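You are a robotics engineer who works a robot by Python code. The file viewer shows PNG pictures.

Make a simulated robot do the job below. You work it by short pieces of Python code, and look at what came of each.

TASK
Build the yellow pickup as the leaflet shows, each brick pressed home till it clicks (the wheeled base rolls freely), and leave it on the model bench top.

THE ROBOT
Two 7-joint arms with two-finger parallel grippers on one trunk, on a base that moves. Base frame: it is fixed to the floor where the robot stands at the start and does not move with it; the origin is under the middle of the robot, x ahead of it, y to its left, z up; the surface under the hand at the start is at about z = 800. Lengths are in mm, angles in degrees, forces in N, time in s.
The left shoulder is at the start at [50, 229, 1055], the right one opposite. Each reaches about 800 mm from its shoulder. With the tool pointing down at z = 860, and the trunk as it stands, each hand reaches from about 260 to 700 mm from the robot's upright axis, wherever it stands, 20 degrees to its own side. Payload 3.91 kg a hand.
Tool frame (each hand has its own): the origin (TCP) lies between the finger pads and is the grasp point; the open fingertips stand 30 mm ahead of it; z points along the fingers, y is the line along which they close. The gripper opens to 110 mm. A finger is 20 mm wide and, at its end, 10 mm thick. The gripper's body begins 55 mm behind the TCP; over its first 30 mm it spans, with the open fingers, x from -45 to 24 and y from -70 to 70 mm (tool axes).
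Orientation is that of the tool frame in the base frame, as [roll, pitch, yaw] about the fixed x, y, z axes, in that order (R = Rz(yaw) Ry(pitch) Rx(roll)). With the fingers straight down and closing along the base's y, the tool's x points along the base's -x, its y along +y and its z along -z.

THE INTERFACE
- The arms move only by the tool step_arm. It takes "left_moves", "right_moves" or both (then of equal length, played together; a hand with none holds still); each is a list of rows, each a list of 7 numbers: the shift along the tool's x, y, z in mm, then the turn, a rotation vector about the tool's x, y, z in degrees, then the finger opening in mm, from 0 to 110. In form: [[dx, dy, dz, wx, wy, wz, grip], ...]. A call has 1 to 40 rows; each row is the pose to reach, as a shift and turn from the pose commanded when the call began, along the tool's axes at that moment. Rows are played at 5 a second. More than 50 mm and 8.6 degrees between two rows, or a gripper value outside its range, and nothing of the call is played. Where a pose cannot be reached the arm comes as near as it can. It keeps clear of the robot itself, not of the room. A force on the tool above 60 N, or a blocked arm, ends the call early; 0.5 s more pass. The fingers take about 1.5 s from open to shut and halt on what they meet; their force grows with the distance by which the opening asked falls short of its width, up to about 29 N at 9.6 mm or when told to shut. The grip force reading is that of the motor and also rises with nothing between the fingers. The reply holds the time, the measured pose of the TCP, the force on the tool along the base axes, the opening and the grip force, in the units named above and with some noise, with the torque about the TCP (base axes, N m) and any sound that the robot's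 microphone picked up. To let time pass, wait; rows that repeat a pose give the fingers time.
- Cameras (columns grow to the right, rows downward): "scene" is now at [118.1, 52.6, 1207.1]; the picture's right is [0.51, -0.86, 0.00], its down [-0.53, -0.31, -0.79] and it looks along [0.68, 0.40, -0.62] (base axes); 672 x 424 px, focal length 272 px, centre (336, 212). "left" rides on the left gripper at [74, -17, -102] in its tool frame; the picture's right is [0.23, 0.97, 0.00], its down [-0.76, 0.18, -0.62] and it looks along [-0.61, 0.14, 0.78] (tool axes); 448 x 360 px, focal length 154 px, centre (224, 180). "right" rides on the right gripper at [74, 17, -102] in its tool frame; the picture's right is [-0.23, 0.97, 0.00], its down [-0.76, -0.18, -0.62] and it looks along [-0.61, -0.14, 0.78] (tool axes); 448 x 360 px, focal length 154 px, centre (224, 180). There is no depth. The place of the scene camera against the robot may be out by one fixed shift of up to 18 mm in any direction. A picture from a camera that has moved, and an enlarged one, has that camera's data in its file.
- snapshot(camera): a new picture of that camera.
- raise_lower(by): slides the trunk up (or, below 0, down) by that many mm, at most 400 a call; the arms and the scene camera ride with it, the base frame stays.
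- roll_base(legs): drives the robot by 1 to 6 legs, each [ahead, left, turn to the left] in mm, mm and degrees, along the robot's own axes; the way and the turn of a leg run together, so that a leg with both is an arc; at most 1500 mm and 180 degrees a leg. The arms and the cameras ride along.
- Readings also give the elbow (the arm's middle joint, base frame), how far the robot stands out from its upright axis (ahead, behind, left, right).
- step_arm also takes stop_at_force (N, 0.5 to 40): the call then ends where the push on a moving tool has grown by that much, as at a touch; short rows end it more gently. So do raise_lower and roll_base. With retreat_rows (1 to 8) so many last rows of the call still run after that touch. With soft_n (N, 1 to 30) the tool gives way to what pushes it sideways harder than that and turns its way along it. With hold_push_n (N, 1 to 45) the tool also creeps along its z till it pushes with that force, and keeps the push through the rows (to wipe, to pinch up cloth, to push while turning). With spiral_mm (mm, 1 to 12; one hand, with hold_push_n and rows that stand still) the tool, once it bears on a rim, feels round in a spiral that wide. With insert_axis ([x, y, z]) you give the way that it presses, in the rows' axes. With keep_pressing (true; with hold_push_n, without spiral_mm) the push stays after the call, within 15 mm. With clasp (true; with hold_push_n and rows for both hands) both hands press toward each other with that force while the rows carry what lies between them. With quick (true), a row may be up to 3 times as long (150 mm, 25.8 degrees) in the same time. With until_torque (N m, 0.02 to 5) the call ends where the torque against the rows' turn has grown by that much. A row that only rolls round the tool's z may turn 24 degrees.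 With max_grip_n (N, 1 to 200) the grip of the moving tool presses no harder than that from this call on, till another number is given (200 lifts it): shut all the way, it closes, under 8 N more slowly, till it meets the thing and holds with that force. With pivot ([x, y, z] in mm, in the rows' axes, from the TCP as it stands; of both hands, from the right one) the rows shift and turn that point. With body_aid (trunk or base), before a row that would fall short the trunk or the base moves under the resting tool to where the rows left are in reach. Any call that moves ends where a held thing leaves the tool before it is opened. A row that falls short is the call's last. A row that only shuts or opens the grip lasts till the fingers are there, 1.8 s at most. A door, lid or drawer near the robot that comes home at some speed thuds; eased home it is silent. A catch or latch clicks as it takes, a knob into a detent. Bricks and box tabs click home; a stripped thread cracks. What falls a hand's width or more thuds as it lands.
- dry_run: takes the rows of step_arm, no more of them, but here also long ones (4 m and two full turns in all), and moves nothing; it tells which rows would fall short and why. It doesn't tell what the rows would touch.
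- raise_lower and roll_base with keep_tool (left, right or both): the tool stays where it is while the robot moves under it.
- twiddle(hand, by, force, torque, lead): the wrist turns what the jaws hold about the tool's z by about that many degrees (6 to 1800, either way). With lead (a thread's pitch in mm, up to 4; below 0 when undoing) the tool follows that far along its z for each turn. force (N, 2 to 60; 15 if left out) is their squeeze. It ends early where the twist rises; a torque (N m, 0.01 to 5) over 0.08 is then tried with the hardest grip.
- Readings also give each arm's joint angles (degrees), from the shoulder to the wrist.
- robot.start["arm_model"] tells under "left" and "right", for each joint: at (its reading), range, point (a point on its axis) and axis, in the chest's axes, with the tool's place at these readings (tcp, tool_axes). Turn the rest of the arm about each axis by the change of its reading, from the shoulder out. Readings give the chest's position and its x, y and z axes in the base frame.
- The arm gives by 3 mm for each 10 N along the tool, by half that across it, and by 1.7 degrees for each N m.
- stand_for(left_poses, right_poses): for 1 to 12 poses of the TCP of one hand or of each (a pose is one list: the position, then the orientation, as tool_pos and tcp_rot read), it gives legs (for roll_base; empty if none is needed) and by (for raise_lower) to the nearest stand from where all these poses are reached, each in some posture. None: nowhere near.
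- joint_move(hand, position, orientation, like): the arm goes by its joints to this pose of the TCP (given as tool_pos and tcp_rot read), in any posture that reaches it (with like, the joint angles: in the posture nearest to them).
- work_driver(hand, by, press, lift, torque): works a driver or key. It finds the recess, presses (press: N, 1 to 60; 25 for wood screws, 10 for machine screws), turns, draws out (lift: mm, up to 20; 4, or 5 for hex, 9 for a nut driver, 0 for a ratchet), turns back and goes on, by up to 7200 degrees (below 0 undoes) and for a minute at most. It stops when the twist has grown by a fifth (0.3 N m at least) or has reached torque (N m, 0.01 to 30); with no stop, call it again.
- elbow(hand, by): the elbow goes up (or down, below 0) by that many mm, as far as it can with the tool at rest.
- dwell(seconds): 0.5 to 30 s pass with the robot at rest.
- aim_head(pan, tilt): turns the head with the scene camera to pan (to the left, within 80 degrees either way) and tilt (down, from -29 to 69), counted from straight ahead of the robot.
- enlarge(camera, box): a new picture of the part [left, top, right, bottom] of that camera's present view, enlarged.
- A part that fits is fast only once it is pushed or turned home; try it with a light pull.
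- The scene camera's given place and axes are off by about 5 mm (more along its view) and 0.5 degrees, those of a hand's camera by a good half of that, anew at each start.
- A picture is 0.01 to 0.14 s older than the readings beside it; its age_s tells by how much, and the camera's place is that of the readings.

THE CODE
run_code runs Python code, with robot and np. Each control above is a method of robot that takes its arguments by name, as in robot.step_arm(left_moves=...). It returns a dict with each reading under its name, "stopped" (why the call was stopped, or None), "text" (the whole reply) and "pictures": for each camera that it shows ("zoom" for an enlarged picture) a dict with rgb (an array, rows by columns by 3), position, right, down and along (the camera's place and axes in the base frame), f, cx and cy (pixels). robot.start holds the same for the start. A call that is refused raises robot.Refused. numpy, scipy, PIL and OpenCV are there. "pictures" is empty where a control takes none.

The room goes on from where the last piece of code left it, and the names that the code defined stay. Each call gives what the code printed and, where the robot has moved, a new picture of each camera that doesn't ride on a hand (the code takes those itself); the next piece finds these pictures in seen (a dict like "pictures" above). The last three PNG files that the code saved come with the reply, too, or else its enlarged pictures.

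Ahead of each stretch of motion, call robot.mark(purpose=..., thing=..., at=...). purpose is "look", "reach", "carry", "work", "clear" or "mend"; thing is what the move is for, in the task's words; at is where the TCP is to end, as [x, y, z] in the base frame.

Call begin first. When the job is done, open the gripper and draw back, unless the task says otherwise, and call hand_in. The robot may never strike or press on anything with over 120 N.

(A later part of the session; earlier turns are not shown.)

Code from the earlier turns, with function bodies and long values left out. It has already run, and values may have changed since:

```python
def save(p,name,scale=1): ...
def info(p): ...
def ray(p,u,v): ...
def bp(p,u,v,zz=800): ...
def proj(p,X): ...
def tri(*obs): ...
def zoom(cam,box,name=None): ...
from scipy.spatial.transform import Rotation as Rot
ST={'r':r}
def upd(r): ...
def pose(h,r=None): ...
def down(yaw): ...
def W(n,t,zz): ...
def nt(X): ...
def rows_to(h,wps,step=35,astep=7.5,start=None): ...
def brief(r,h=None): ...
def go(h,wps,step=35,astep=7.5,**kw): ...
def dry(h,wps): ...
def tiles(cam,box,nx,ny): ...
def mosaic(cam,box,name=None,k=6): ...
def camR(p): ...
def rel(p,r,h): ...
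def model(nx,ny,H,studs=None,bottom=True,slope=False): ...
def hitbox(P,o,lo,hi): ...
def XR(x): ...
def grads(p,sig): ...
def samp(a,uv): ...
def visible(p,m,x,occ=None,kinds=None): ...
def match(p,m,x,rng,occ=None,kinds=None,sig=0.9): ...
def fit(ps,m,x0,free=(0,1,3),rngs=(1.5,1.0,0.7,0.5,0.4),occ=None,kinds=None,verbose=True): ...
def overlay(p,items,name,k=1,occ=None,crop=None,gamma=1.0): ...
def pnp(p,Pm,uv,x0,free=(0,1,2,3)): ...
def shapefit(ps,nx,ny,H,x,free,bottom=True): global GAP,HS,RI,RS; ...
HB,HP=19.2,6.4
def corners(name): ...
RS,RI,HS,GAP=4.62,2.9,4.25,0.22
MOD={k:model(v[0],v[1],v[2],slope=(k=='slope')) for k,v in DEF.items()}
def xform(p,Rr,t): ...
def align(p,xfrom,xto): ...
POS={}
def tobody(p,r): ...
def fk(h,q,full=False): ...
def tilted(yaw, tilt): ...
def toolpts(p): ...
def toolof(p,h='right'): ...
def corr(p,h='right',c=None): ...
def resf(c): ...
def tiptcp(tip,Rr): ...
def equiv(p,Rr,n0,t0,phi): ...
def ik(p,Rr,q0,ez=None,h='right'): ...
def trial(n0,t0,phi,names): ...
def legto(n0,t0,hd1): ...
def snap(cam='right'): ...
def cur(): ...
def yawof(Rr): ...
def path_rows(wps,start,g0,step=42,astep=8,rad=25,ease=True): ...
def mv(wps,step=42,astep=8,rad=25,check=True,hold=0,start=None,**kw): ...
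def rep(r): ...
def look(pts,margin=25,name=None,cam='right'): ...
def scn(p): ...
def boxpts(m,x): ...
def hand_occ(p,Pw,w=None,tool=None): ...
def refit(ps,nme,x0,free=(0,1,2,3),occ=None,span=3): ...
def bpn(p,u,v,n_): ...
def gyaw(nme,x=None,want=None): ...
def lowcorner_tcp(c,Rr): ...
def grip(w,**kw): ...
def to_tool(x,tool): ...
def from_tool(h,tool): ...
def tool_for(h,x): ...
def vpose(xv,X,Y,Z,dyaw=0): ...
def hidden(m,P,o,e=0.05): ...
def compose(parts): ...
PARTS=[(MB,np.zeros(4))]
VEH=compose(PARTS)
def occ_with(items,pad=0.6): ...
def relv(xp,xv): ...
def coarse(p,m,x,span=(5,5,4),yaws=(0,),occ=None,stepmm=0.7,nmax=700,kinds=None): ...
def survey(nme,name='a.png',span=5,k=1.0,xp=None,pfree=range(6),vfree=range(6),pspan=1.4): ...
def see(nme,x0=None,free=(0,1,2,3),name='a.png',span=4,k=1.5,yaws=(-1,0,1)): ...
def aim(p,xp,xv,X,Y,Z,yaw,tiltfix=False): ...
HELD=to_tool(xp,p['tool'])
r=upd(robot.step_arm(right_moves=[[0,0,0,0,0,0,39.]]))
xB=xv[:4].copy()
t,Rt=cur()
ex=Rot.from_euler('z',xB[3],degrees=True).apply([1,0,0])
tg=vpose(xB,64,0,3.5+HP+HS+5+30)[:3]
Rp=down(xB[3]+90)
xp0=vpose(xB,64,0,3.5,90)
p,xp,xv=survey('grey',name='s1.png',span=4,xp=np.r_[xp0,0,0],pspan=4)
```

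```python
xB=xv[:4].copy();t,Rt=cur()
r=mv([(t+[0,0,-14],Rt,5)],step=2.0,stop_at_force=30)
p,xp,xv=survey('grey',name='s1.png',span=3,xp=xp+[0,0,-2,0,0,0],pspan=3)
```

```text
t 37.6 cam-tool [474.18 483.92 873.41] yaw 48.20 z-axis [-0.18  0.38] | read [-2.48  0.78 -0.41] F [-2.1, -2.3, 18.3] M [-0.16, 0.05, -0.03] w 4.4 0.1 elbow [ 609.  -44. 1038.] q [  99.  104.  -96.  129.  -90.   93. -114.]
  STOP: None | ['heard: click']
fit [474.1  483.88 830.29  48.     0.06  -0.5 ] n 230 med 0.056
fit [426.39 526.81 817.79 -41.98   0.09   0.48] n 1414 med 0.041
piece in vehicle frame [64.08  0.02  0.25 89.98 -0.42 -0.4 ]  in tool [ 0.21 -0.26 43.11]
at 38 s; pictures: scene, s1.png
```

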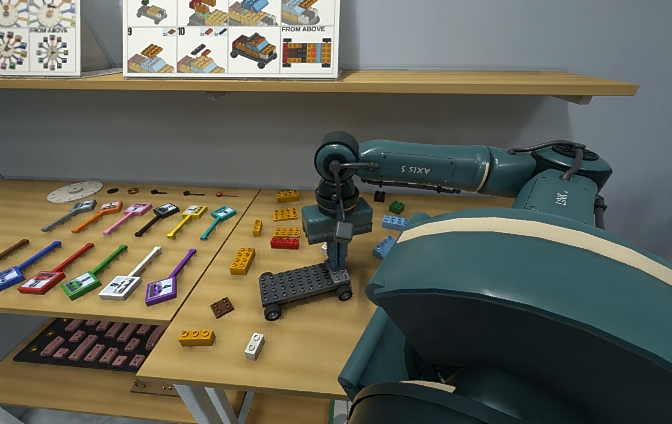

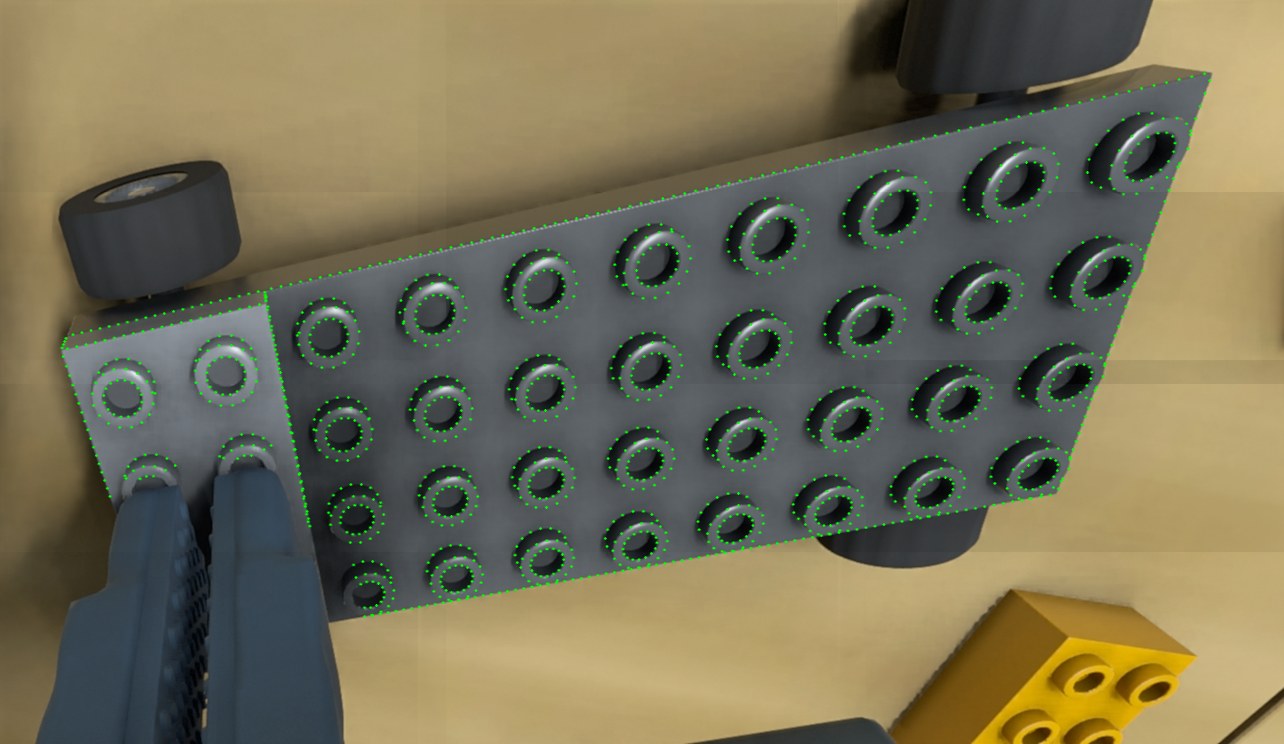

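```python
TIP=32.3
LOC=dict(grey=(64,0,0,90),y44=(16,0,0,90),k44=(-48,0,0,90),y24a=(32,0,HP,90),y24b=(0,0,HP,90),wa=(64,-24,HP,0),wb=(64,24,HP,0),k22=(64,0,HP,0),
 green=(-48,0,HP,0),brown=(-48,0,HP+HB,0),red=(-72,0,HP,90),y13a=(-40,-24,HP,0),y13b=(-40,24,HP,0),slope=(32,0,HP+HB,0),blue=(0,0,HP+HB,90),
 yp24=(64,0,HP+HB,90),yp34=(8,0,HP+2*HB,90),k14=(-8,0,2*HP+2*HB,90),orange=(24,0,2*HP+2*HB,90))
NAME=dict(grey='grey 2x4 plate',y44='yellow 4x4 plate',k44='black 4x4 plate',y24a='yellow 2x4 brick',y24b='second yellow 2x4 brick',wa='white 1x2 brick',wb='white 1x2 brick',k22='black 2x2 brick',green='green 2x2 brick',brown='brown 2x2 plate',red='red 1x4 brick',y13a='yellow 1x3 brick',y13b='yellow 1x3 brick',slope='blue slope',blue='blue 2x4 brick',yp24='yellow 2x4 plate',yp34='yellow 3x4 plate',k14='black 1x4 plate',orange='orange 1x2 plate')
DONE=[]
def add(nme):
    global VEH
    X,Y,Z,yw=LOC[nme];PARTS.append((MOD[nme],np.array([X,Y,Z+12.8,yw])));VEH=compose(PARTS);DONE.append(nme)
add('grey')
def cmd():
    """commanded pose: the measured one plus what the arm gives under load"""
    t,Rt=cur();Fz=ST['r']['right_wrist_force'][2]
    return (t-np.array([0,0,.38*Fz]) if abs(Fz)>3 else t),Rt
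def mv(wps,step=42,astep=8,rad=25,check=True,hold=0,start=None,**kw):
    st=start or cmd(); rows=path_rows(wps,st,ST.get('rightg',110),step,astep,rad)
    rows+= [rows[-1]]*hold
    if check:
        tx=robot.dry_run(right_moves=rows)['text']
        if 'every row is in reach' not in tx: raise RuntimeError('NOT MOVED: '+tx)
    r=upd(robot.step_arm(right_moves=rows,**kw));ST['rightg']=wps[-1][2];rep(r);return r
def grasp_pose(x,yaw,tilt,clear,dx=0):
    """lowest fingertip edge `clear` above the piece's underside; dx: shift of the tips away from the camera side"""
    Rr=tilted(yaw,tilt);d=np.array([np.cos(np.radians(yaw)),np.sin(np.radians(yaw)),0])
    tip=np.array(x[:3])+d*dx+[0,0,clear+10*np.sin(np.radians(abs(tilt)))]
    return tip-Rr.apply([0,0,TIP]),Rr
nme='y44';yw=gyaw(nme);g,Rg=grasp_pose(POS[nme],yw,0,.7)
robot.mark(purpose='reach',thing=NAME[nme],at=g.tolist())
t,Rt=cur()
mv([(t+[0,0,12],Rt,5),(t+(g-t)*[.55,.55,0]+[0,0,10],down(yw+15),60),(g+[0,0,24],Rg,80)],rad=10)
xg,pg=see(nme)
```

```text
t 40.0 cam-tool [627.78 566.77 853.08] yaw -4.42 z-axis [ 0.4  -0.66] | read [-0.98  1.53 -0.38] F [0.5, -0.6, 1.3] M [0.01, -0.01, 0.01] w 79.9 0.0 elbow [ 643.   17. 1053.] q [ 92.  91. -94.  88. -90.  89. -90.]
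fit [627.49 567.84 798.3  -94.23] n 863 med 0.050
at 40 s; pictures: scene, a.png
```

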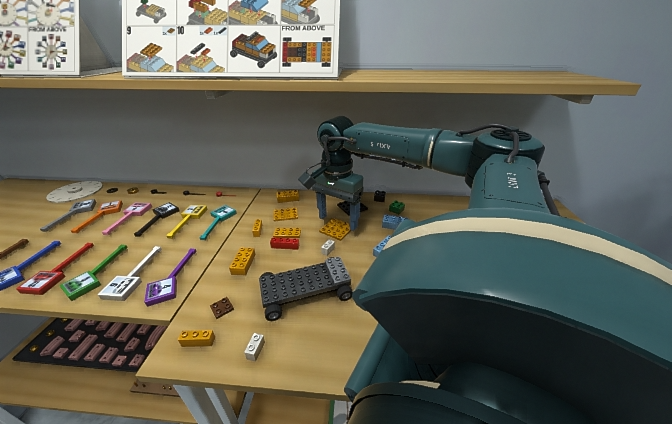

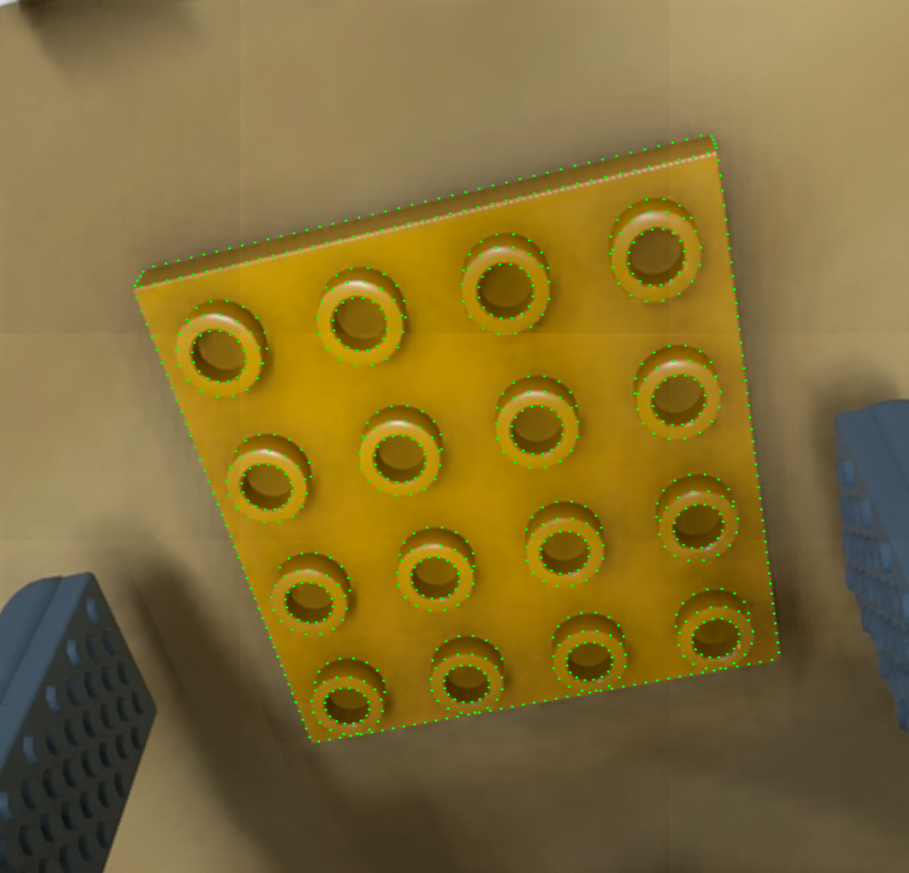

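```python
def take(nme,xg,tilt=0,clear=.7,dx=0,opening=None,want=None,name='b.png'):
    global HELD
    yw=gyaw(nme,xg,want);g,Rg=grasp_pose(xg,yw,tilt,clear,dx)
    mv([(g,Rg,opening or ST['rightg'])],step=14,hold=1)
    x2,pg=see(nme,xg,span=2.1,name=name,yaws=(0,))
    h=to_tool(x2,pg['tool']);t,Rt=pg['tool'];low=min((t+Rt.apply([s,0,TIP]))[2] for s in (-10,10))-x2[2]
    print('before grip: piece in tool',h[0],'tips above underside %.2f'%low)
    want_h=to_tool(xg,(g,Rg))[0]
    if np.linalg.norm(h[0]-want_h)>2.0: raise RuntimeError('piece not where planned')
    r=grip(0)
    x3,pg=see(nme,np.r_[x2,0,0],free=range(6),span=1.4,name=name,yaws=(-1,0,1))
    HELD=to_tool(x3,pg['tool']);print('held',HELD[0])
    return x3
def place_pose(nme,dZ,dX=0,dY=0,want=None,xv=None):
    """tool pose for the held piece over its place; picks the piece's symmetry nearest to the wanted tool yaw"""
    xv=xB if xv is None else xv
    X,Y,Z,yw=LOC[nme];m=MOD[nme];want=xv[3] if want is None else want
    syms=[0] if nme=='slope' else ([0,90,180,270] if m['nx']==m['ny'] else [0,180])
    best=min(syms,key=lambda s:abs((yawof(tool_for(HELD,vpose(xv,X,Y,Z,yw+s))[1])-want+180)%360-180))
    ST['yawloc']=(yw+best+180)%360-180
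    return tool_for(HELD,vpose(xv,X+dX,Y+dY,Z+dZ,yw+best))
xB=np.array([426.5,526.4,817.5,-41.95])
x3=take('y44',xg,opening=76)
tg,Rp=place_pose('y44',17,-1.5)
robot.mark(purpose='carry',thing=NAME['y44'],at=(tg-[0,0,17]).tolist())
t,Rt=cur()
mv([(t+[0,0,34],Rt,0),(t+(tg-t)*[.5,.5,1]+[0,0,4],down((yawof(Rt)+yawof(Rp))/2),0),(tg,Rp,0)],rad=20,hold=1)
p,xp,xv=survey('y44',name='s1.png')
```

```text
t 40.9 cam-tool [626.46 567.93 830.26] yaw -4.40 z-axis [-0.06  0.15] | read [ 0.24  1.27 -0.46] F [0.0, 0.1, 0.2] M [-0.01, 0.03, 0.0] w 77.0 0.6 elbow [ 642.   15. 1052.] q [ 90.  91. -95.  88. -90.  84. -90.]
fit [626.57 567.98 795.99 -94.27] n 853 med 0.044
before grip: piece in tool [-0.15 -0.02 34.27] tips above underside 1.96
t 42.0 cam-tool [626.47 568.01 830.17] yaw -4.40 z-axis [-0.06  0.13] | read [ 0.23  1.19 -0.37] F [0.0, 0.0, -0.3] M [-0.01, 0.01, 0.0] w 62.7 28.6 elbow [ 642.   15. 1052.] q [ 90.  91. -95.  88. -90.  84. -90.]
fit [626.83 567.66 797.2  -94.15   0.32   0.05] n 817 med 0.046
held [-0.42 -0.39 32.97]
t 44.0 cam-tool [437.36 512.84 878.4 ] yaw -41.75 z-axis [-0.07  0.23] | read [-2.26  2.16 -0.4 ] F [0.3, 0.4, -0.8] M [0.0, 0.0, 0.0] w 62.7 28.4 elbow [ 633.   -3. 1056.] q [ 89.  94. -86. 129. -88.  92. -15.]
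fit [ 437.33  512.48  845.52 -131.49    0.19    0.13] n 813 med 0.046
fit [427.18 524.38 816.64 -41.92   0.32  -0.14] n 1013 med 0.075
piece in vehicle frame [ 15.58  -1.91  16.05 -89.57   0.04  -0.19]  in tool [-0.34 -0.36 32.89]
at 44 s; pictures: scene, b.png, s1.png
```

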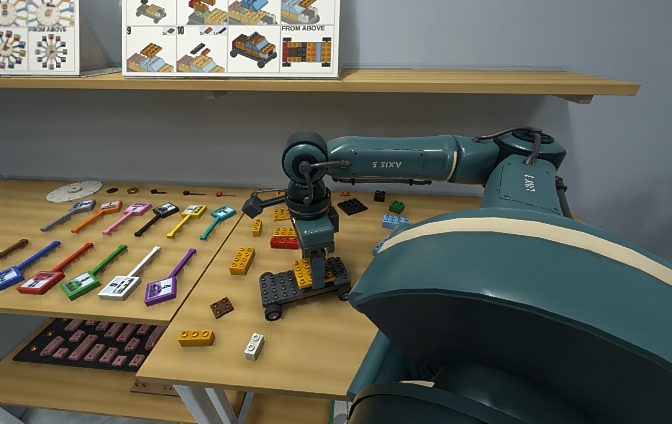

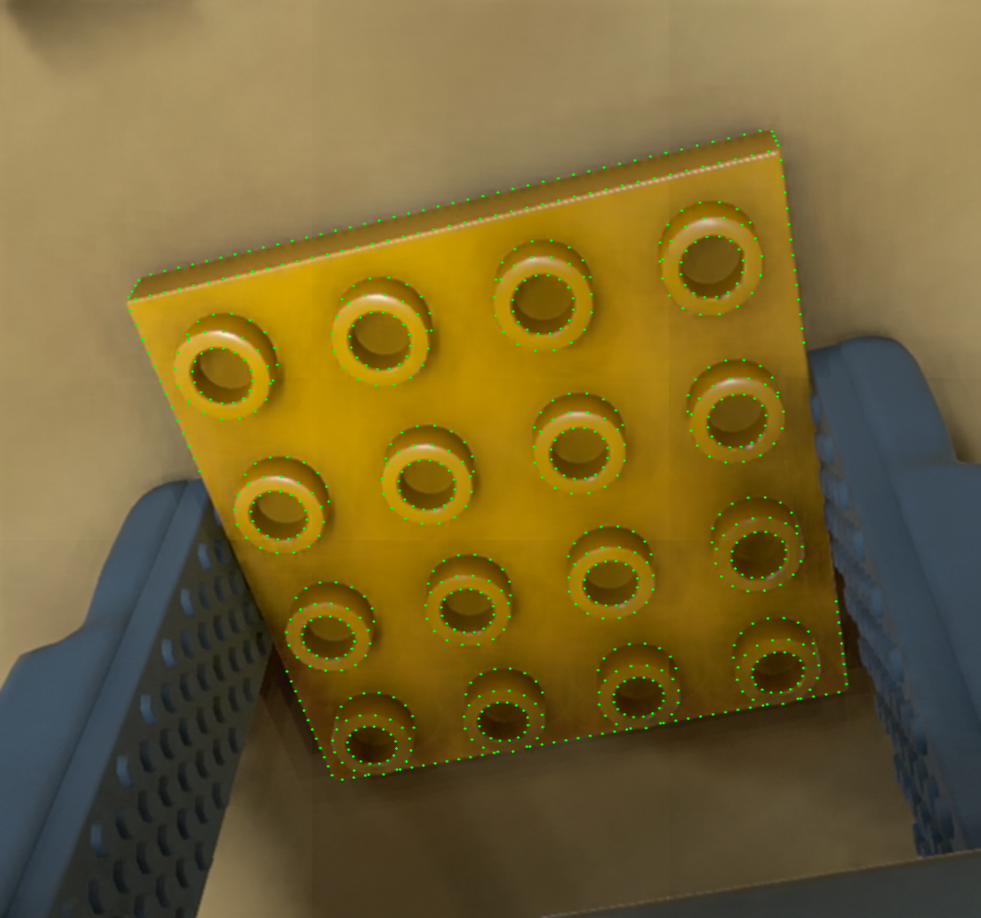

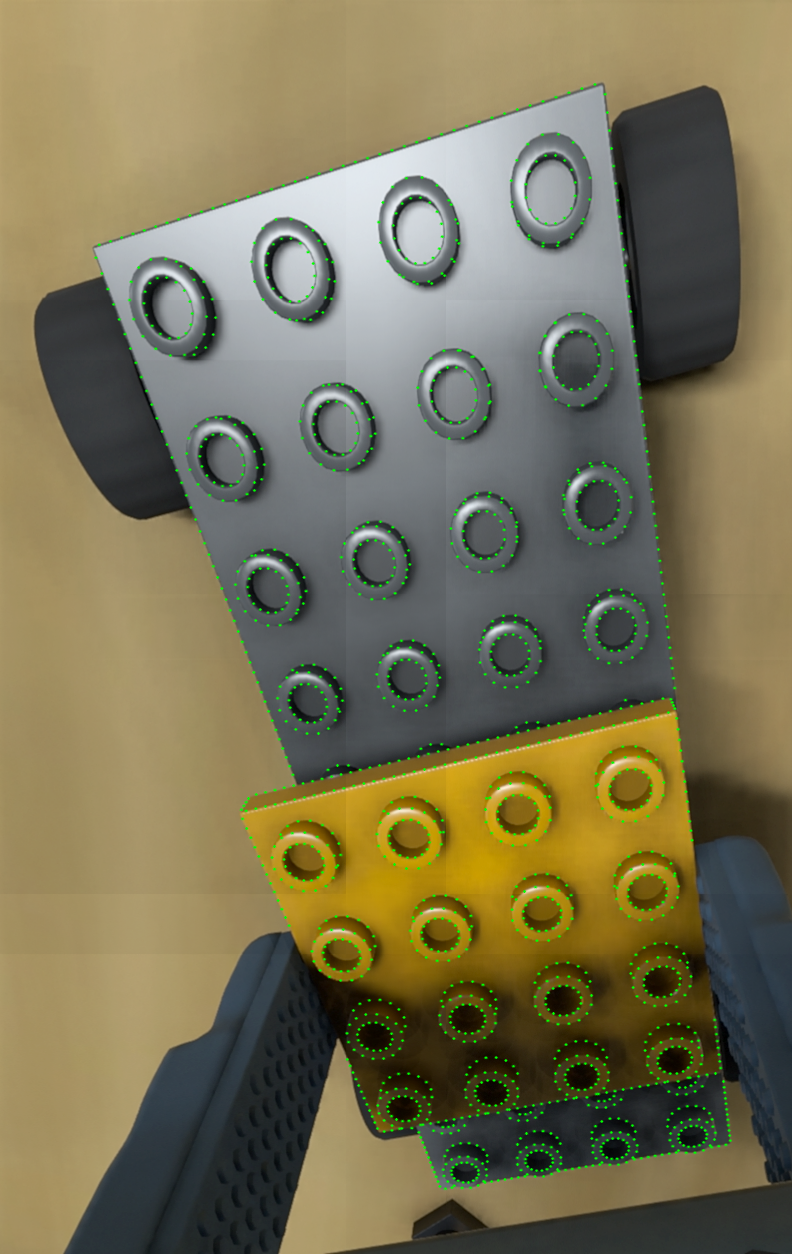

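```python
def lower(nme,p,xp,xv,pts,step=6,**kw):
    """pts: offsets (dX,dY,dZ) from the piece's place"""
    global xB,HELD
    X,Y,Z,_=LOC[nme];xB=xv[:4].copy();HELD=to_tool(xp,p['tool'])
    wps=[(*aim(p,xp,xv,X+a,Y+b,Z+c,ST['yawloc'],kw.get('tiltfix',False)),0) for a,b,c in pts];kw.pop('tiltfix',None)
    return mv(wps,step=step,rad=2,**kw)
def err(nme,xp,xv):
    X,Y,Z,_=LOC[nme];e=relv(xp,xv)-[X,Y,Z,ST['yawloc'],0,0];e[3]=(e[3]+180)%360-180;print(nme,'error',e);return e
lower('y44',p,xp,xv,[(-.7,0,10),(-.25,0,5.2)],hold=1)
p,xp,xv=survey('y44',name='s1.png',span=2.1);e=err('y44',xp,xv)
```

```text
t 44.8 cam-tool [440.1  517.7  870.31] yaw -42.31 z-axis [-0.16  0.16] | read [-1.6   0.8  -0.21] F [0.7, 0.0, -0.9] M [-0.01, 0.03, 0.0] w 62.7 29.0 elbow [ 634.   -2. 1054.] q [ 88.  94. -87. 128. -89.  91. -15.]
fit [ 440.02  517.3   837.45 -132.04    0.19   -0.02] n 816 med 0.046
fit [426.7  525.73 817.14 -41.94   0.3   -0.13] n 1102 med 0.065
piece in vehicle frame [ 15.58   2.74   7.46 -90.1    0.06  -0.31]  in tool [-0.34 -0.36 32.86]
y44 error [-0.42  2.74  7.46 -0.1   0.06 -0.31]
at 45 s; pictures: scene, s1.png
```

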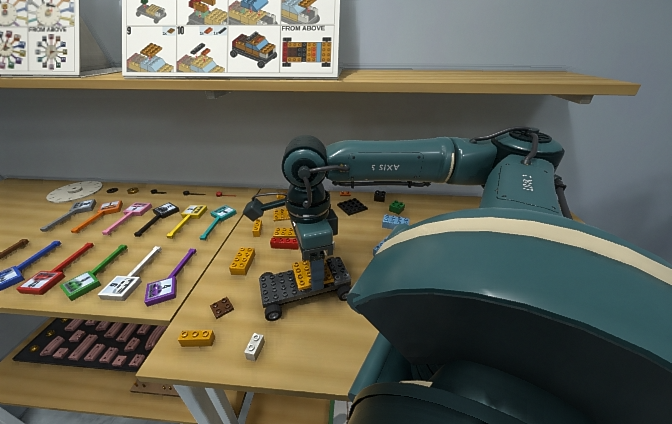

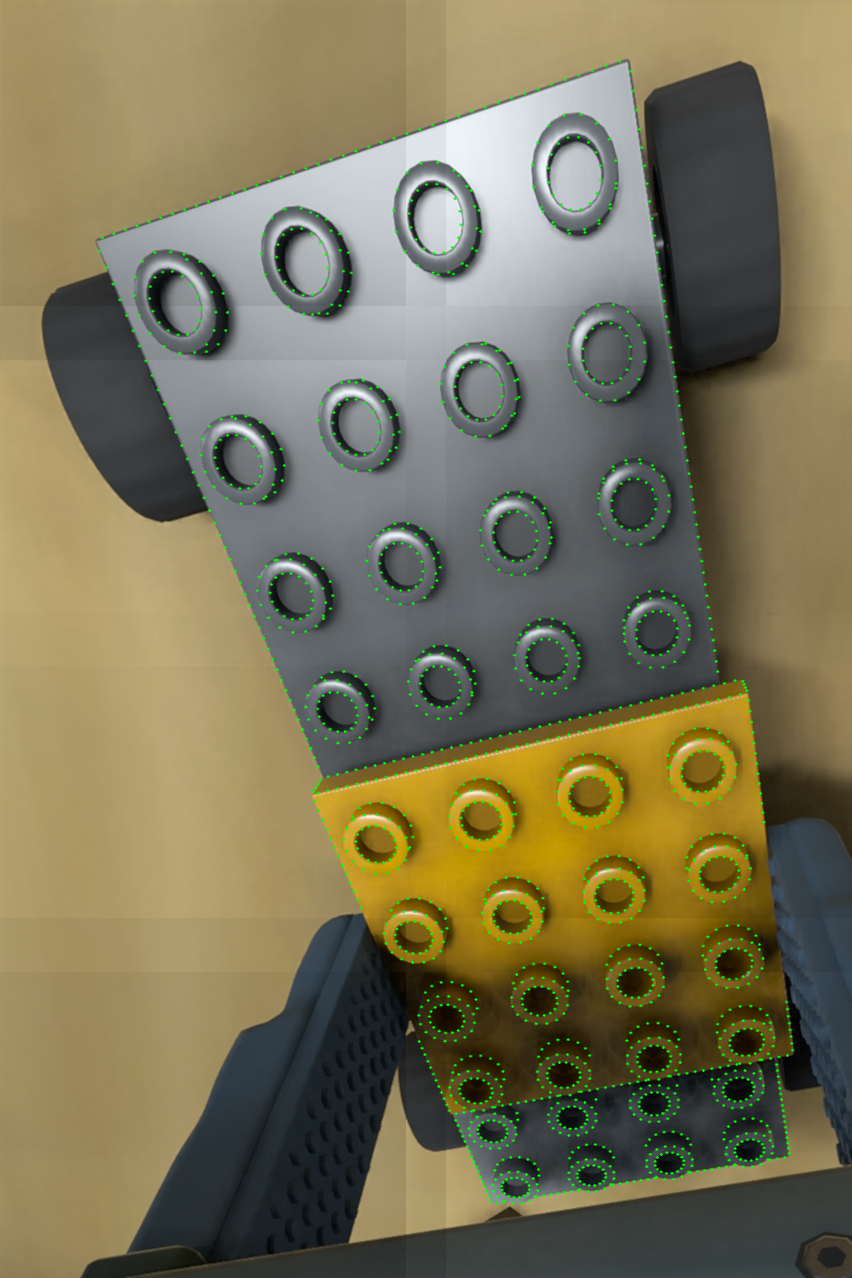

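```python
for i in range(3):
    r=upd(robot.dwell(seconds=0.5));rep(r);print(r['right_tool_pos'],r['chest position'],r['robot x, y, heading'],r['right_joint angles'])
    p,xp,xv=survey('y44',name='s1.png',span=2.1);e=err('y44',xp,xv)
```

```text
t 45.3 cam-tool [439.97 517.65 870.41] yaw -42.27 z-axis [-0.14  0.17] | read [-1.57  0.85 -0.31] F [0.6, 0.1, 0.5] M [-0.01, -0.01, -0.02] w 62.7 29.0 elbow [ 634.   -2. 1054.] q [ 88.  94. -87. 128. -89.  91. -15.]
[438.4, 518.5, 870.1] [41.7, 221.8, 1052.5] [38.9, 223.6, 88.7] [88.3, 94.1, -86.9, 128.1, -88.9, 90.8, -15.4]
fit [ 439.91  517.24  837.54 -132.      0.21   -0.  ] n 817 med 0.043
fit [426.49 525.46 817.23 -41.94   0.25  -0.19] n 1095 med 0.075
piece in vehicle frame [ 15.54   2.94   7.44 -90.06   0.02  -0.25]  in tool [-0.35 -0.37 32.87]
y44 error [-0.46  2.94  7.44 -0.06  0.02 -0.25]
t 45.8 cam-tool [439.97 517.67 870.4 ] yaw -42.26 z-axis [-0.14  0.18] | read [-1.57  0.83 -0.3 ] F [-0.1, -0.2, 0.2] M [0.03, 0.01, -0.05] w 62.7 27.9 elbow [ 634.   -2. 1054.] q [ 88.  94. -87. 128. -89.  91. -15.]
[438.4, 518.5, 870.1] [41.7, 221.8, 1052.5] [38.9, 223.6, 88.7] [88.3, 94.1, -86.9, 128.1, -88.9, 90.8, -15.4]
fit [ 439.9   517.27  837.53 -132.      0.19    0.  ] n 818 med 0.046
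fit [426.51 525.51 817.27 -41.94   0.29  -0.14] n 1104 med 0.063
piece in vehicle frame [ 15.52   2.92   7.42 -90.06   0.06  -0.29]  in tool [-0.34 -0.36 32.86]
y44 error [-0.48  2.92  7.42 -0.06  0.06 -0.29]
t 46.3 cam-tool [439.98 517.67 870.4 ] yaw -42.27 z-axis [-0.14  0.18] | read [-1.58  0.83 -0.3 ] F [0.0, -0.3, -0.8] M [0.02, 0.0, -0.03] w 62.7 29.2 elbow [ 634.   -2. 1054.] q [ 88.  94. -87. 128. -89.  91. -15.]
[438.4, 518.5, 870.1] [41.7, 221.8, 1052.5] [38.9, 223.6, 88.7] [88.3, 94.1, -86.9, 128.1, -88.9, 90.8, -15.4]
fit [ 439.91  517.28  837.53 -132.      0.19    0.02] n 817 med 0.045
fit [426.49 525.48 817.2  -41.93   0.27  -0.18] n 1104 med 0.066
piece in vehicle frame [ 15.52   2.96   7.47 -90.07   0.01  -0.25]  in tool [-0.34 -0.36 32.86]
y44 error [-0.48  2.96  7.47 -0.07  0.01 -0.25]
at 46 s; pictures: scene, s1.png
```

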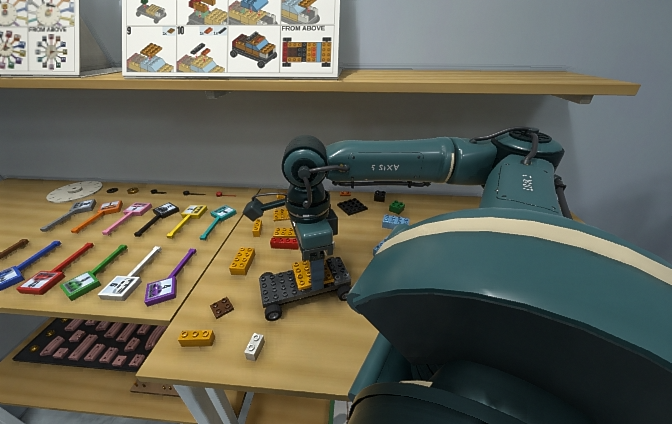

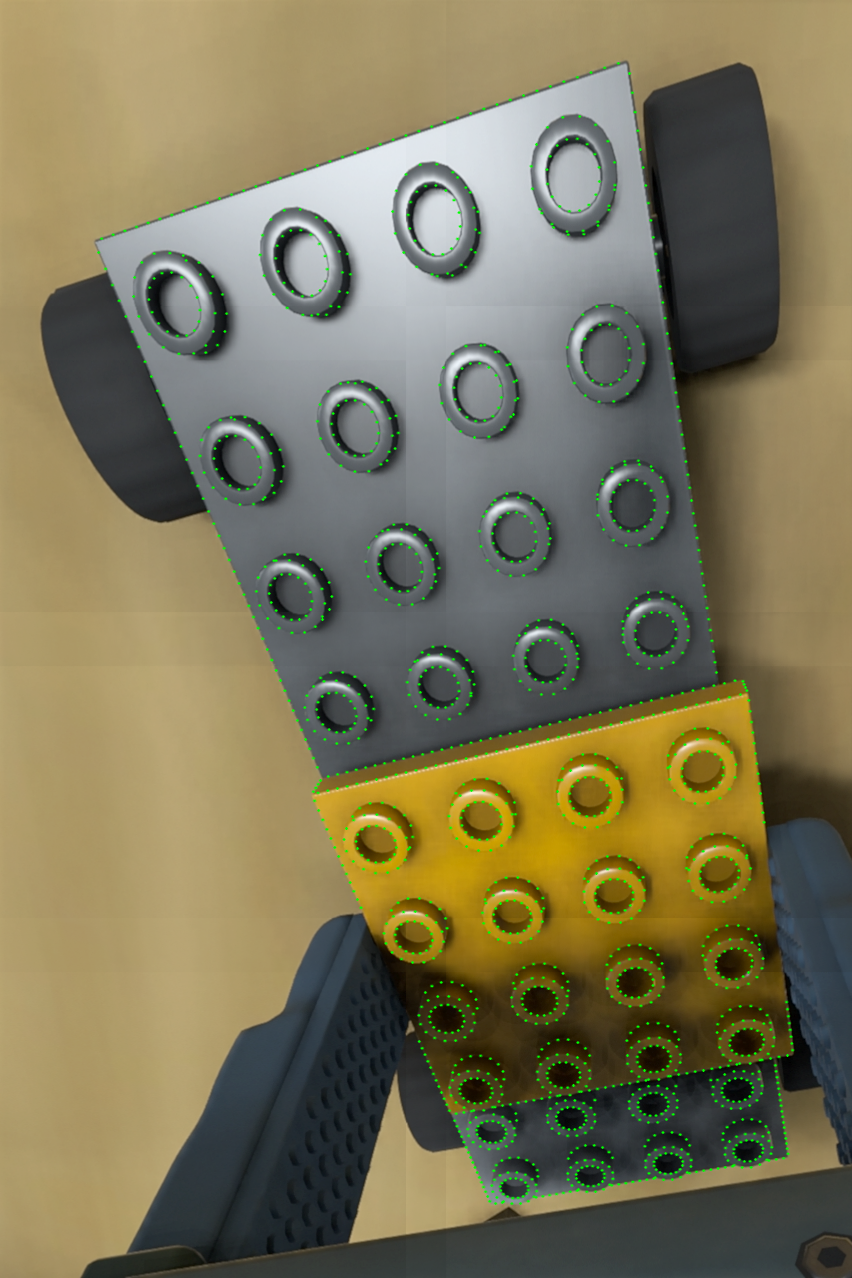

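```python
import inspect
def path_rows(wps,start,g0,step=42,astep=8,rad=25,ease=True):
    p0,Q0=start
    pts=[(p0,Q0,g0)]+[(np.array(w[0],float),w[1],w[2]) for w in wps]
    P=[];Q=[];G=[]
    for a,b in zip(pts[:-1],pts[1:]):
        dv=(a[1].inv()*b[1]).as_rotvec();n=max(2,int(np.ceil(max(np.linalg.norm(b[0]-a[0])/1.0,np.degrees(np.linalg.norm(dv))/0.25))))
        for s in np.arange(n)/n: P.append(a[0]+(b[0]-a[0])*s);Q.append(a[1]*Rot.from_rotvec(dv*s));G.append(a[2]+(b[2]-a[2])*s)
    P.append(pts[-1][0]);Q.append(pts[-1][1]);G.append(pts[-1][2]);P=np.array(P);G=np.array(G)
    if len(wps)>1 and rad>0:
        k=int(min(rad,len(P)//2-1));Ps=P.copy()
        for i in range(len(P)):
            kk=min(k,i,len(P)-1-i);Ps[i]=P[i-kk:i+kk+1].mean(0)
        P=Ps
    c=np.r_[0,np.cumsum([max(np.linalg.norm(P[i+1]-P[i])/step,np.degrees((Q[i].inv()*Q[i+1]).magnitude())/astep,1e-6) for i in range(len(P)-1)])]
    tot=c[-1]
    if tot>2.5 and step>=20:
        head,tail=[.3,.7],[.75,.48,.25,.08]
    elif tot>1.2 and step>=4: head,tail=[.6],[.55,.2]
    else: head,tail=[],[]
    n=max(0 if head else 1,int(np.ceil(tot-sum(head)-sum(tail))));w=np.array(head+[1.]*n+tail);u=np.cumsum(w)/w.sum()*tot
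    rows=[]
    for uu in u:
        f=np.interp(uu,c,np.arange(len(c)));i=min(int(f),len(P)-2);s=f-i
        pp=P[i]+(P[i+1]-P[i])*s;RR=Q[i]*Rot.from_rotvec((Q[i].inv()*Q[i+1]).as_rotvec()*s)
        rows.append([float(v) for v in (*Q0.inv().apply(pp-p0),*np.degrees((Q0.inv()*RR).as_rotvec()),np.clip(G[i]+(G[i+1]-G[i])*s,0,110))])
    return rows
lower('y44',p,xp,xv,[(-.2,0,5.0)],step=2,hold=1)
p,xp,xv=survey('y44',name='s1.png',span=2.1);e=err('y44',xp,xv)
```

```text
t 47.2 cam-tool [438.56 515.47 868.63] yaw -42.22 z-axis [-0.07  0.1 ] | read [-2.66  1.33 -1.63] F [0.9, 0.2, -0.2] M [-0.01, 0.02, 0.03] w 62.7 28.8 elbow [ 635.   -3. 1054.] q [ 88.  94. -87. 129. -89.  90. -15.]
fit [ 438.54  515.02  835.75 -131.95    0.31   -0.02] n 817 med 0.044
fit [426.55 525.24 817.71 -41.91   0.27  -0.23] n 1114 med 0.066
piece in vehicle frame [ 15.82   0.48   5.18 -90.03   0.08  -0.29]  in tool [-0.36 -0.37 32.88]
y44 error [-0.18  0.48  5.18 -0.03  0.08 -0.29]
at 47 s; pictures: scene, s1.png
```

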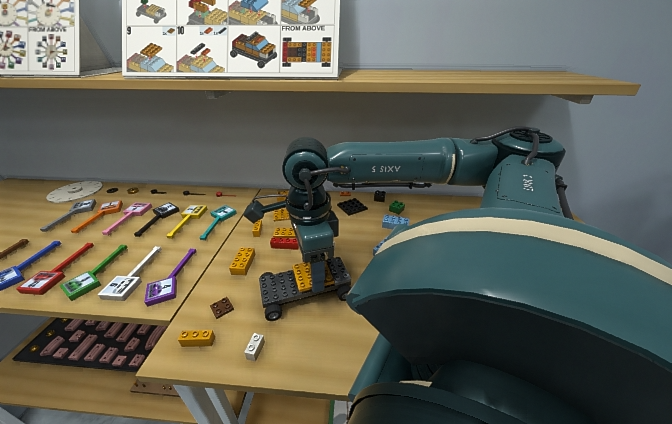

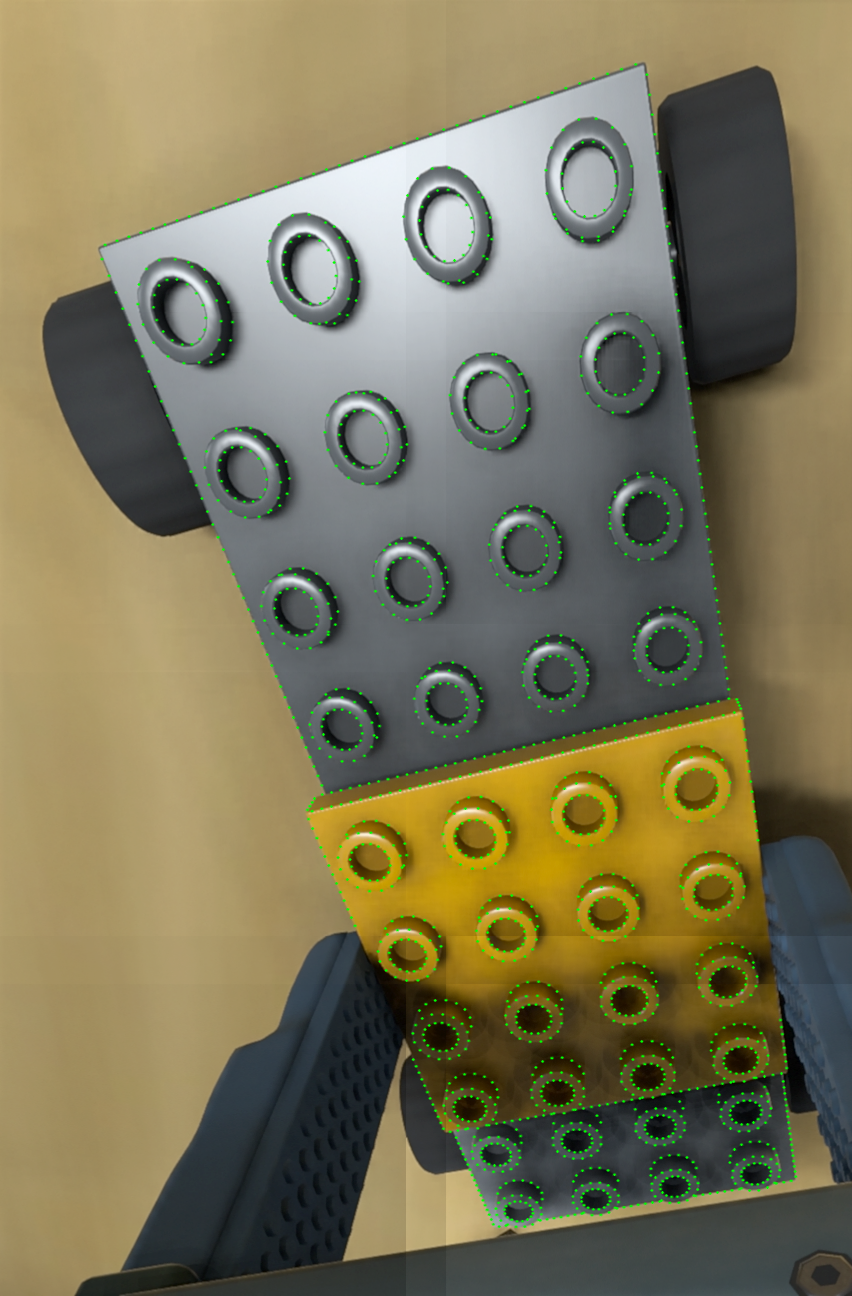

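```python
robot.mark(purpose='work',thing=NAME['y44'],at=(cur()[0]-[0,0,5]).tolist())
r=lower('y44',p,xp,xv,[(-.1,0,4.2),(-.1,0,-8)],step=2,stop_at_force=35)
p,xp,xv=survey('y44',name='s1.png',span=2.1);e=err('y44',xp,xv)
```

```text
t 48.8 cam-tool [436.54 516.56 866.31] yaw -42.21 z-axis [-0.09  0.49] | read [-0.54  0.14 -1.11] F [-1.8, -2.4, 26.9] M [-0.15, 0.03, 0.0] w 62.7 29.1 elbow [ 636.   -5. 1050.] q [ 87.  94. -87. 128. -90.  90. -15.]
fit [ 436.5   516.33  833.42 -131.92    0.03    0.3 ] n 817 med 0.044
fit [424.56 527.17 817.62 -41.92   0.24  -0.13] n 1136 med 0.069
piece in vehicle frame [ 16.17  -0.02   2.96 -90.    -0.1    0.06]  in tool [-0.36 -0.37 32.89]
y44 error [ 0.17 -0.02  2.96 -0.   -0.1   0.06]
at 49 s; pictures: scene, s1.png
```

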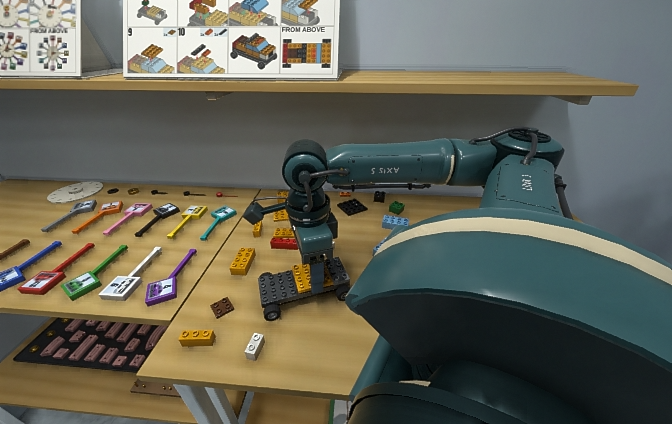

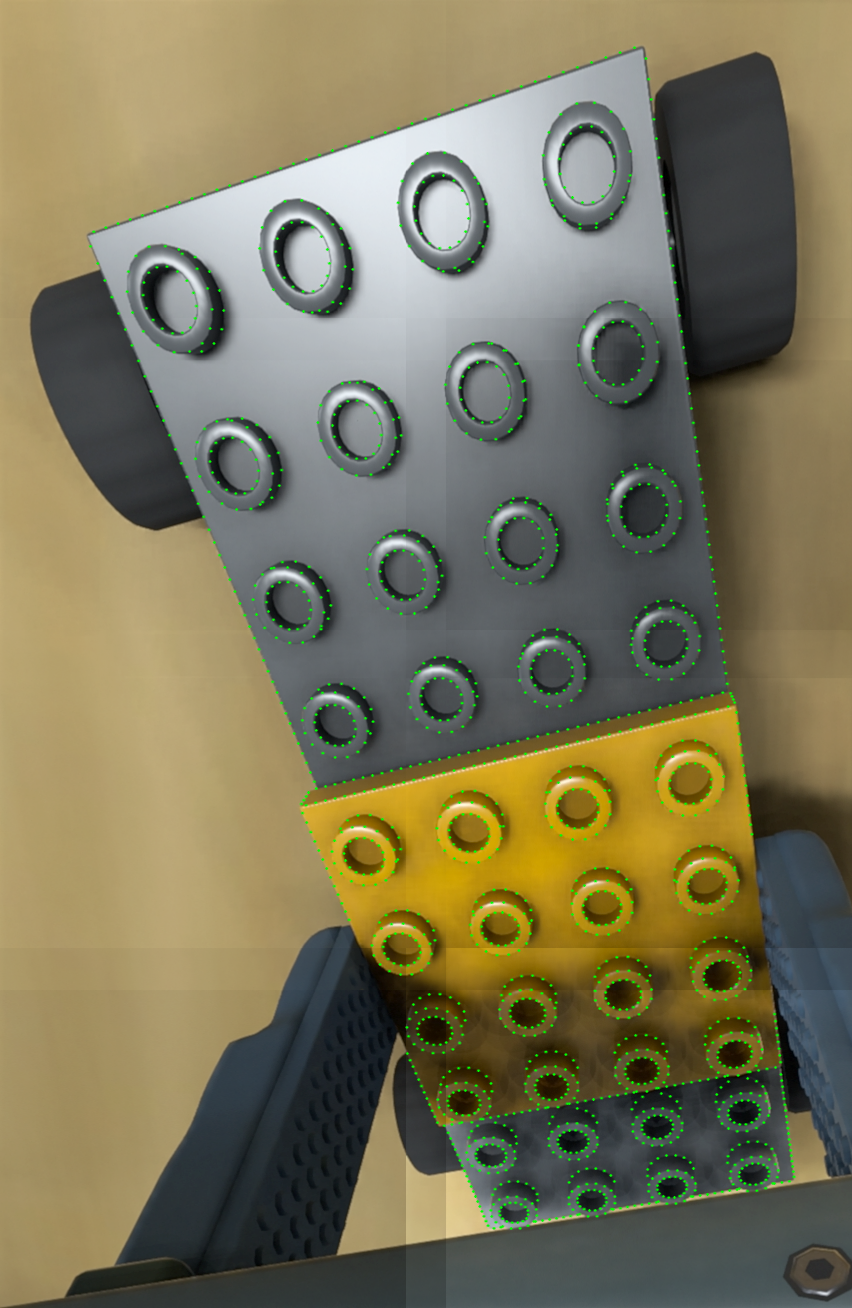

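```python
def push(d,step=1.5,**kw):
    t,Rt=cur();n=int(np.ceil(abs(d)/step));v=Rt.inv().apply([0,0,-1.])
    rows=[[*(v*d*(i+1)/n).tolist(),0,0,0,float(ST['rightg'])] for i in range(n)]
    r=upd(robot.step_arm(right_moves=rows,**kw));rep(r);return r
r=push(6)
p,xp,xv=survey('y44',name='s1.png',span=2.1);e=err('y44',xp,xv)
```

```text
t 49.9 cam-tool [435.72 515.7  865.33] yaw -42.22 z-axis [-0.26  0.62] | read [-1.12  2.2  -1.03] F [-5.0, -3.6, 34.9] M [-0.21, 0.14, -0.02] w 63.2 28.9 elbow [ 635.   -1. 1055.] q [ 87.  94. -87. 128. -90.  89. -15.]
fit [ 435.59  515.51  833.09 -131.95    0.19    0.41] n 820 med 0.046
fit [424.09 525.97 816.34 -42.03   0.13  -0.93] n 1026 med 0.097
piece in vehicle frame [ 15.81  -0.03   3.69 -89.93  -0.74   0.28]  in tool [-0.37 -0.39 32.24]
y44 error [-0.19 -0.03  3.69  0.07 -0.74  0.28]
at 50 s; pictures: scene, s1.png
```

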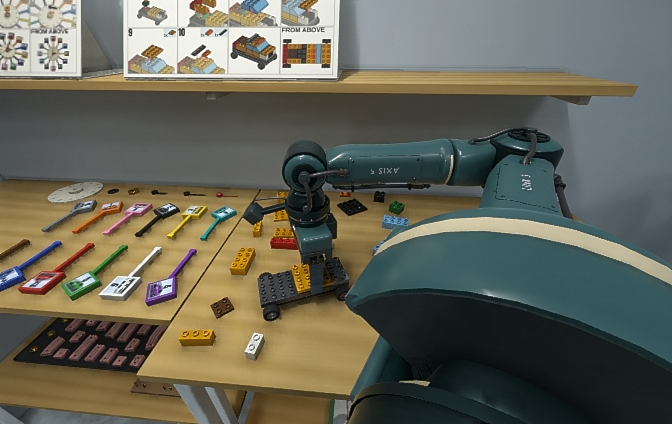

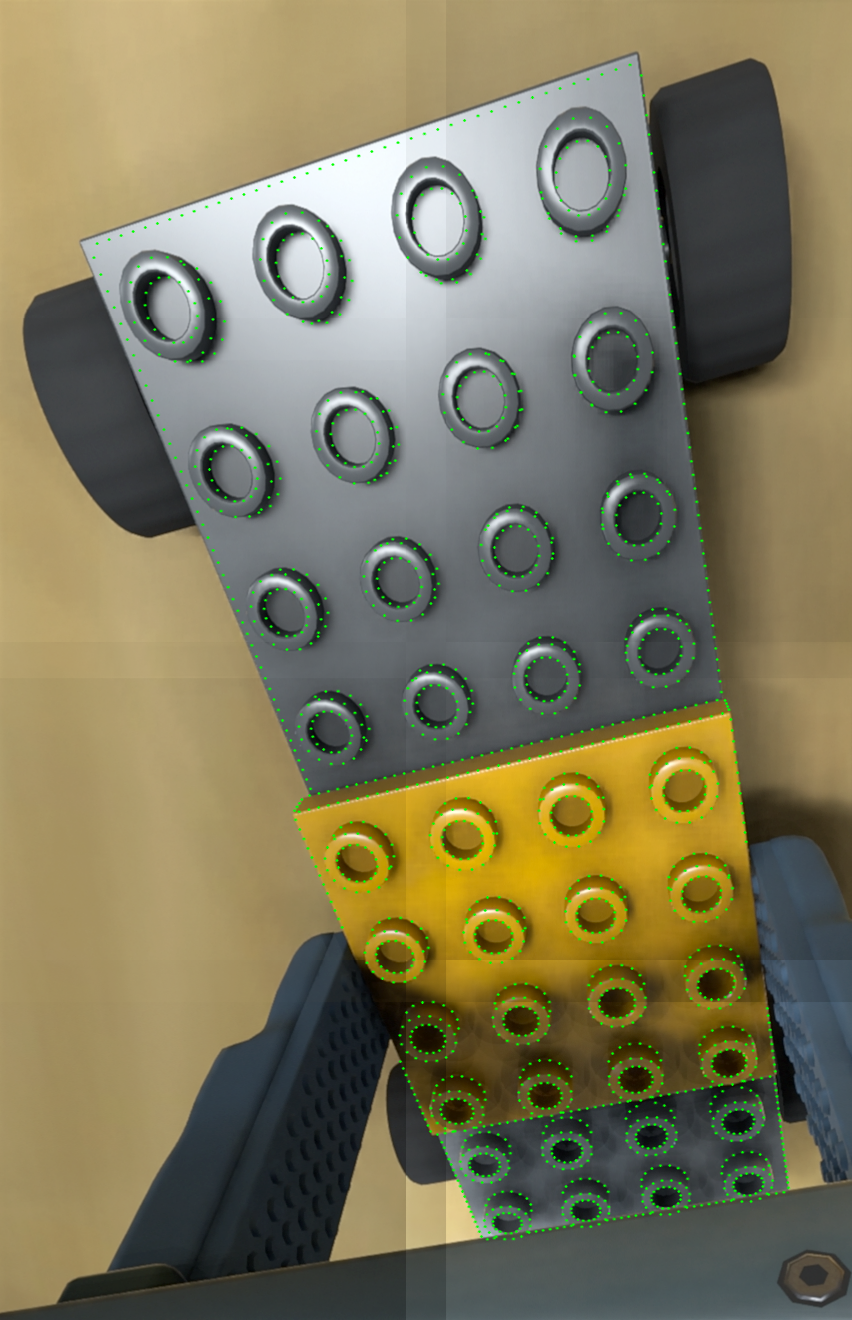

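```python
t,Rt=cur();xB=np.array([424.1,526.3,817.3,-41.95])
Rp=down(xB[3])
c=vpose(xB,16,0,3.3+HP+HS+4+TIP)[:3]
robot.mark(purpose='work',thing=NAME['y44'],at=(c-[0,0,7]).tolist())
mv([(t+[0,0,-1.2],Rt,0)],step=5)
r=grip(72)
t,Rt=cur()
mv([(t+[0,0,15],Rp,72),(c,Rp,38)],step=8,rad=0,hold=3)
p,xp,xv=survey('y44',name='s1.png',span=3,xp=np.r_[vpose(xB,16,0,3.3,-90),0,0],pspan=3);e=err('y44',xp,xv)
```

```text
t 51.0 cam-tool [437.33 516.38 863.91] yaw -42.23 z-axis [-0.14  0.73] | read [-1.03  0.02 -0.21] F [-2.0, -2.9, 6.8] M [0.22, 0.04, -0.02] w 62.5 28.5 elbow [ 633.   -4. 1053.] q [ 87.  94. -87. 129. -90.  89. -15.]
t 52.1 cam-tool [438.02 514.76 863.68] yaw -42.21 z-axis [-0.15  0.66] | read [-1.62  1.64 -0.48] F [-0.2, -0.2, 0.1] M [0.02, 0.0, 0.02] w 71.8 0.0 elbow [ 633.   -4. 1053.] q [ 87.  94. -87. 129. -90.  89. -15.]
t 53.6 cam-tool [437.71 516.41 877.43] yaw -42.12 z-axis [-0.27 -0.03] | read [-1.71  0.69 -0.33] F [0.7, -0.5, 0.3] M [-0.01, 0.0, 0.0] w 37.7 0.1 elbow [ 638.    2. 1054.] q [ 88.  94. -85. 128. -88.  92. -15.]
fit [ 436.89  515.94  832.88 -131.94    0.08    0.41] n 615 med 0.051
fit [424.93 526.79 817.32 -41.91   0.26  -0.07] n 1026 med 0.072
piece in vehicle frame [ 16.17  -0.01   2.73 -90.03   0.01   0.15]  in tool [ 0.15 -0.73 44.56]
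y44 error [ 0.17 -0.01  2.73 -0.03  0.01  0.15]
at 54 s; pictures: scene, s1.png
```

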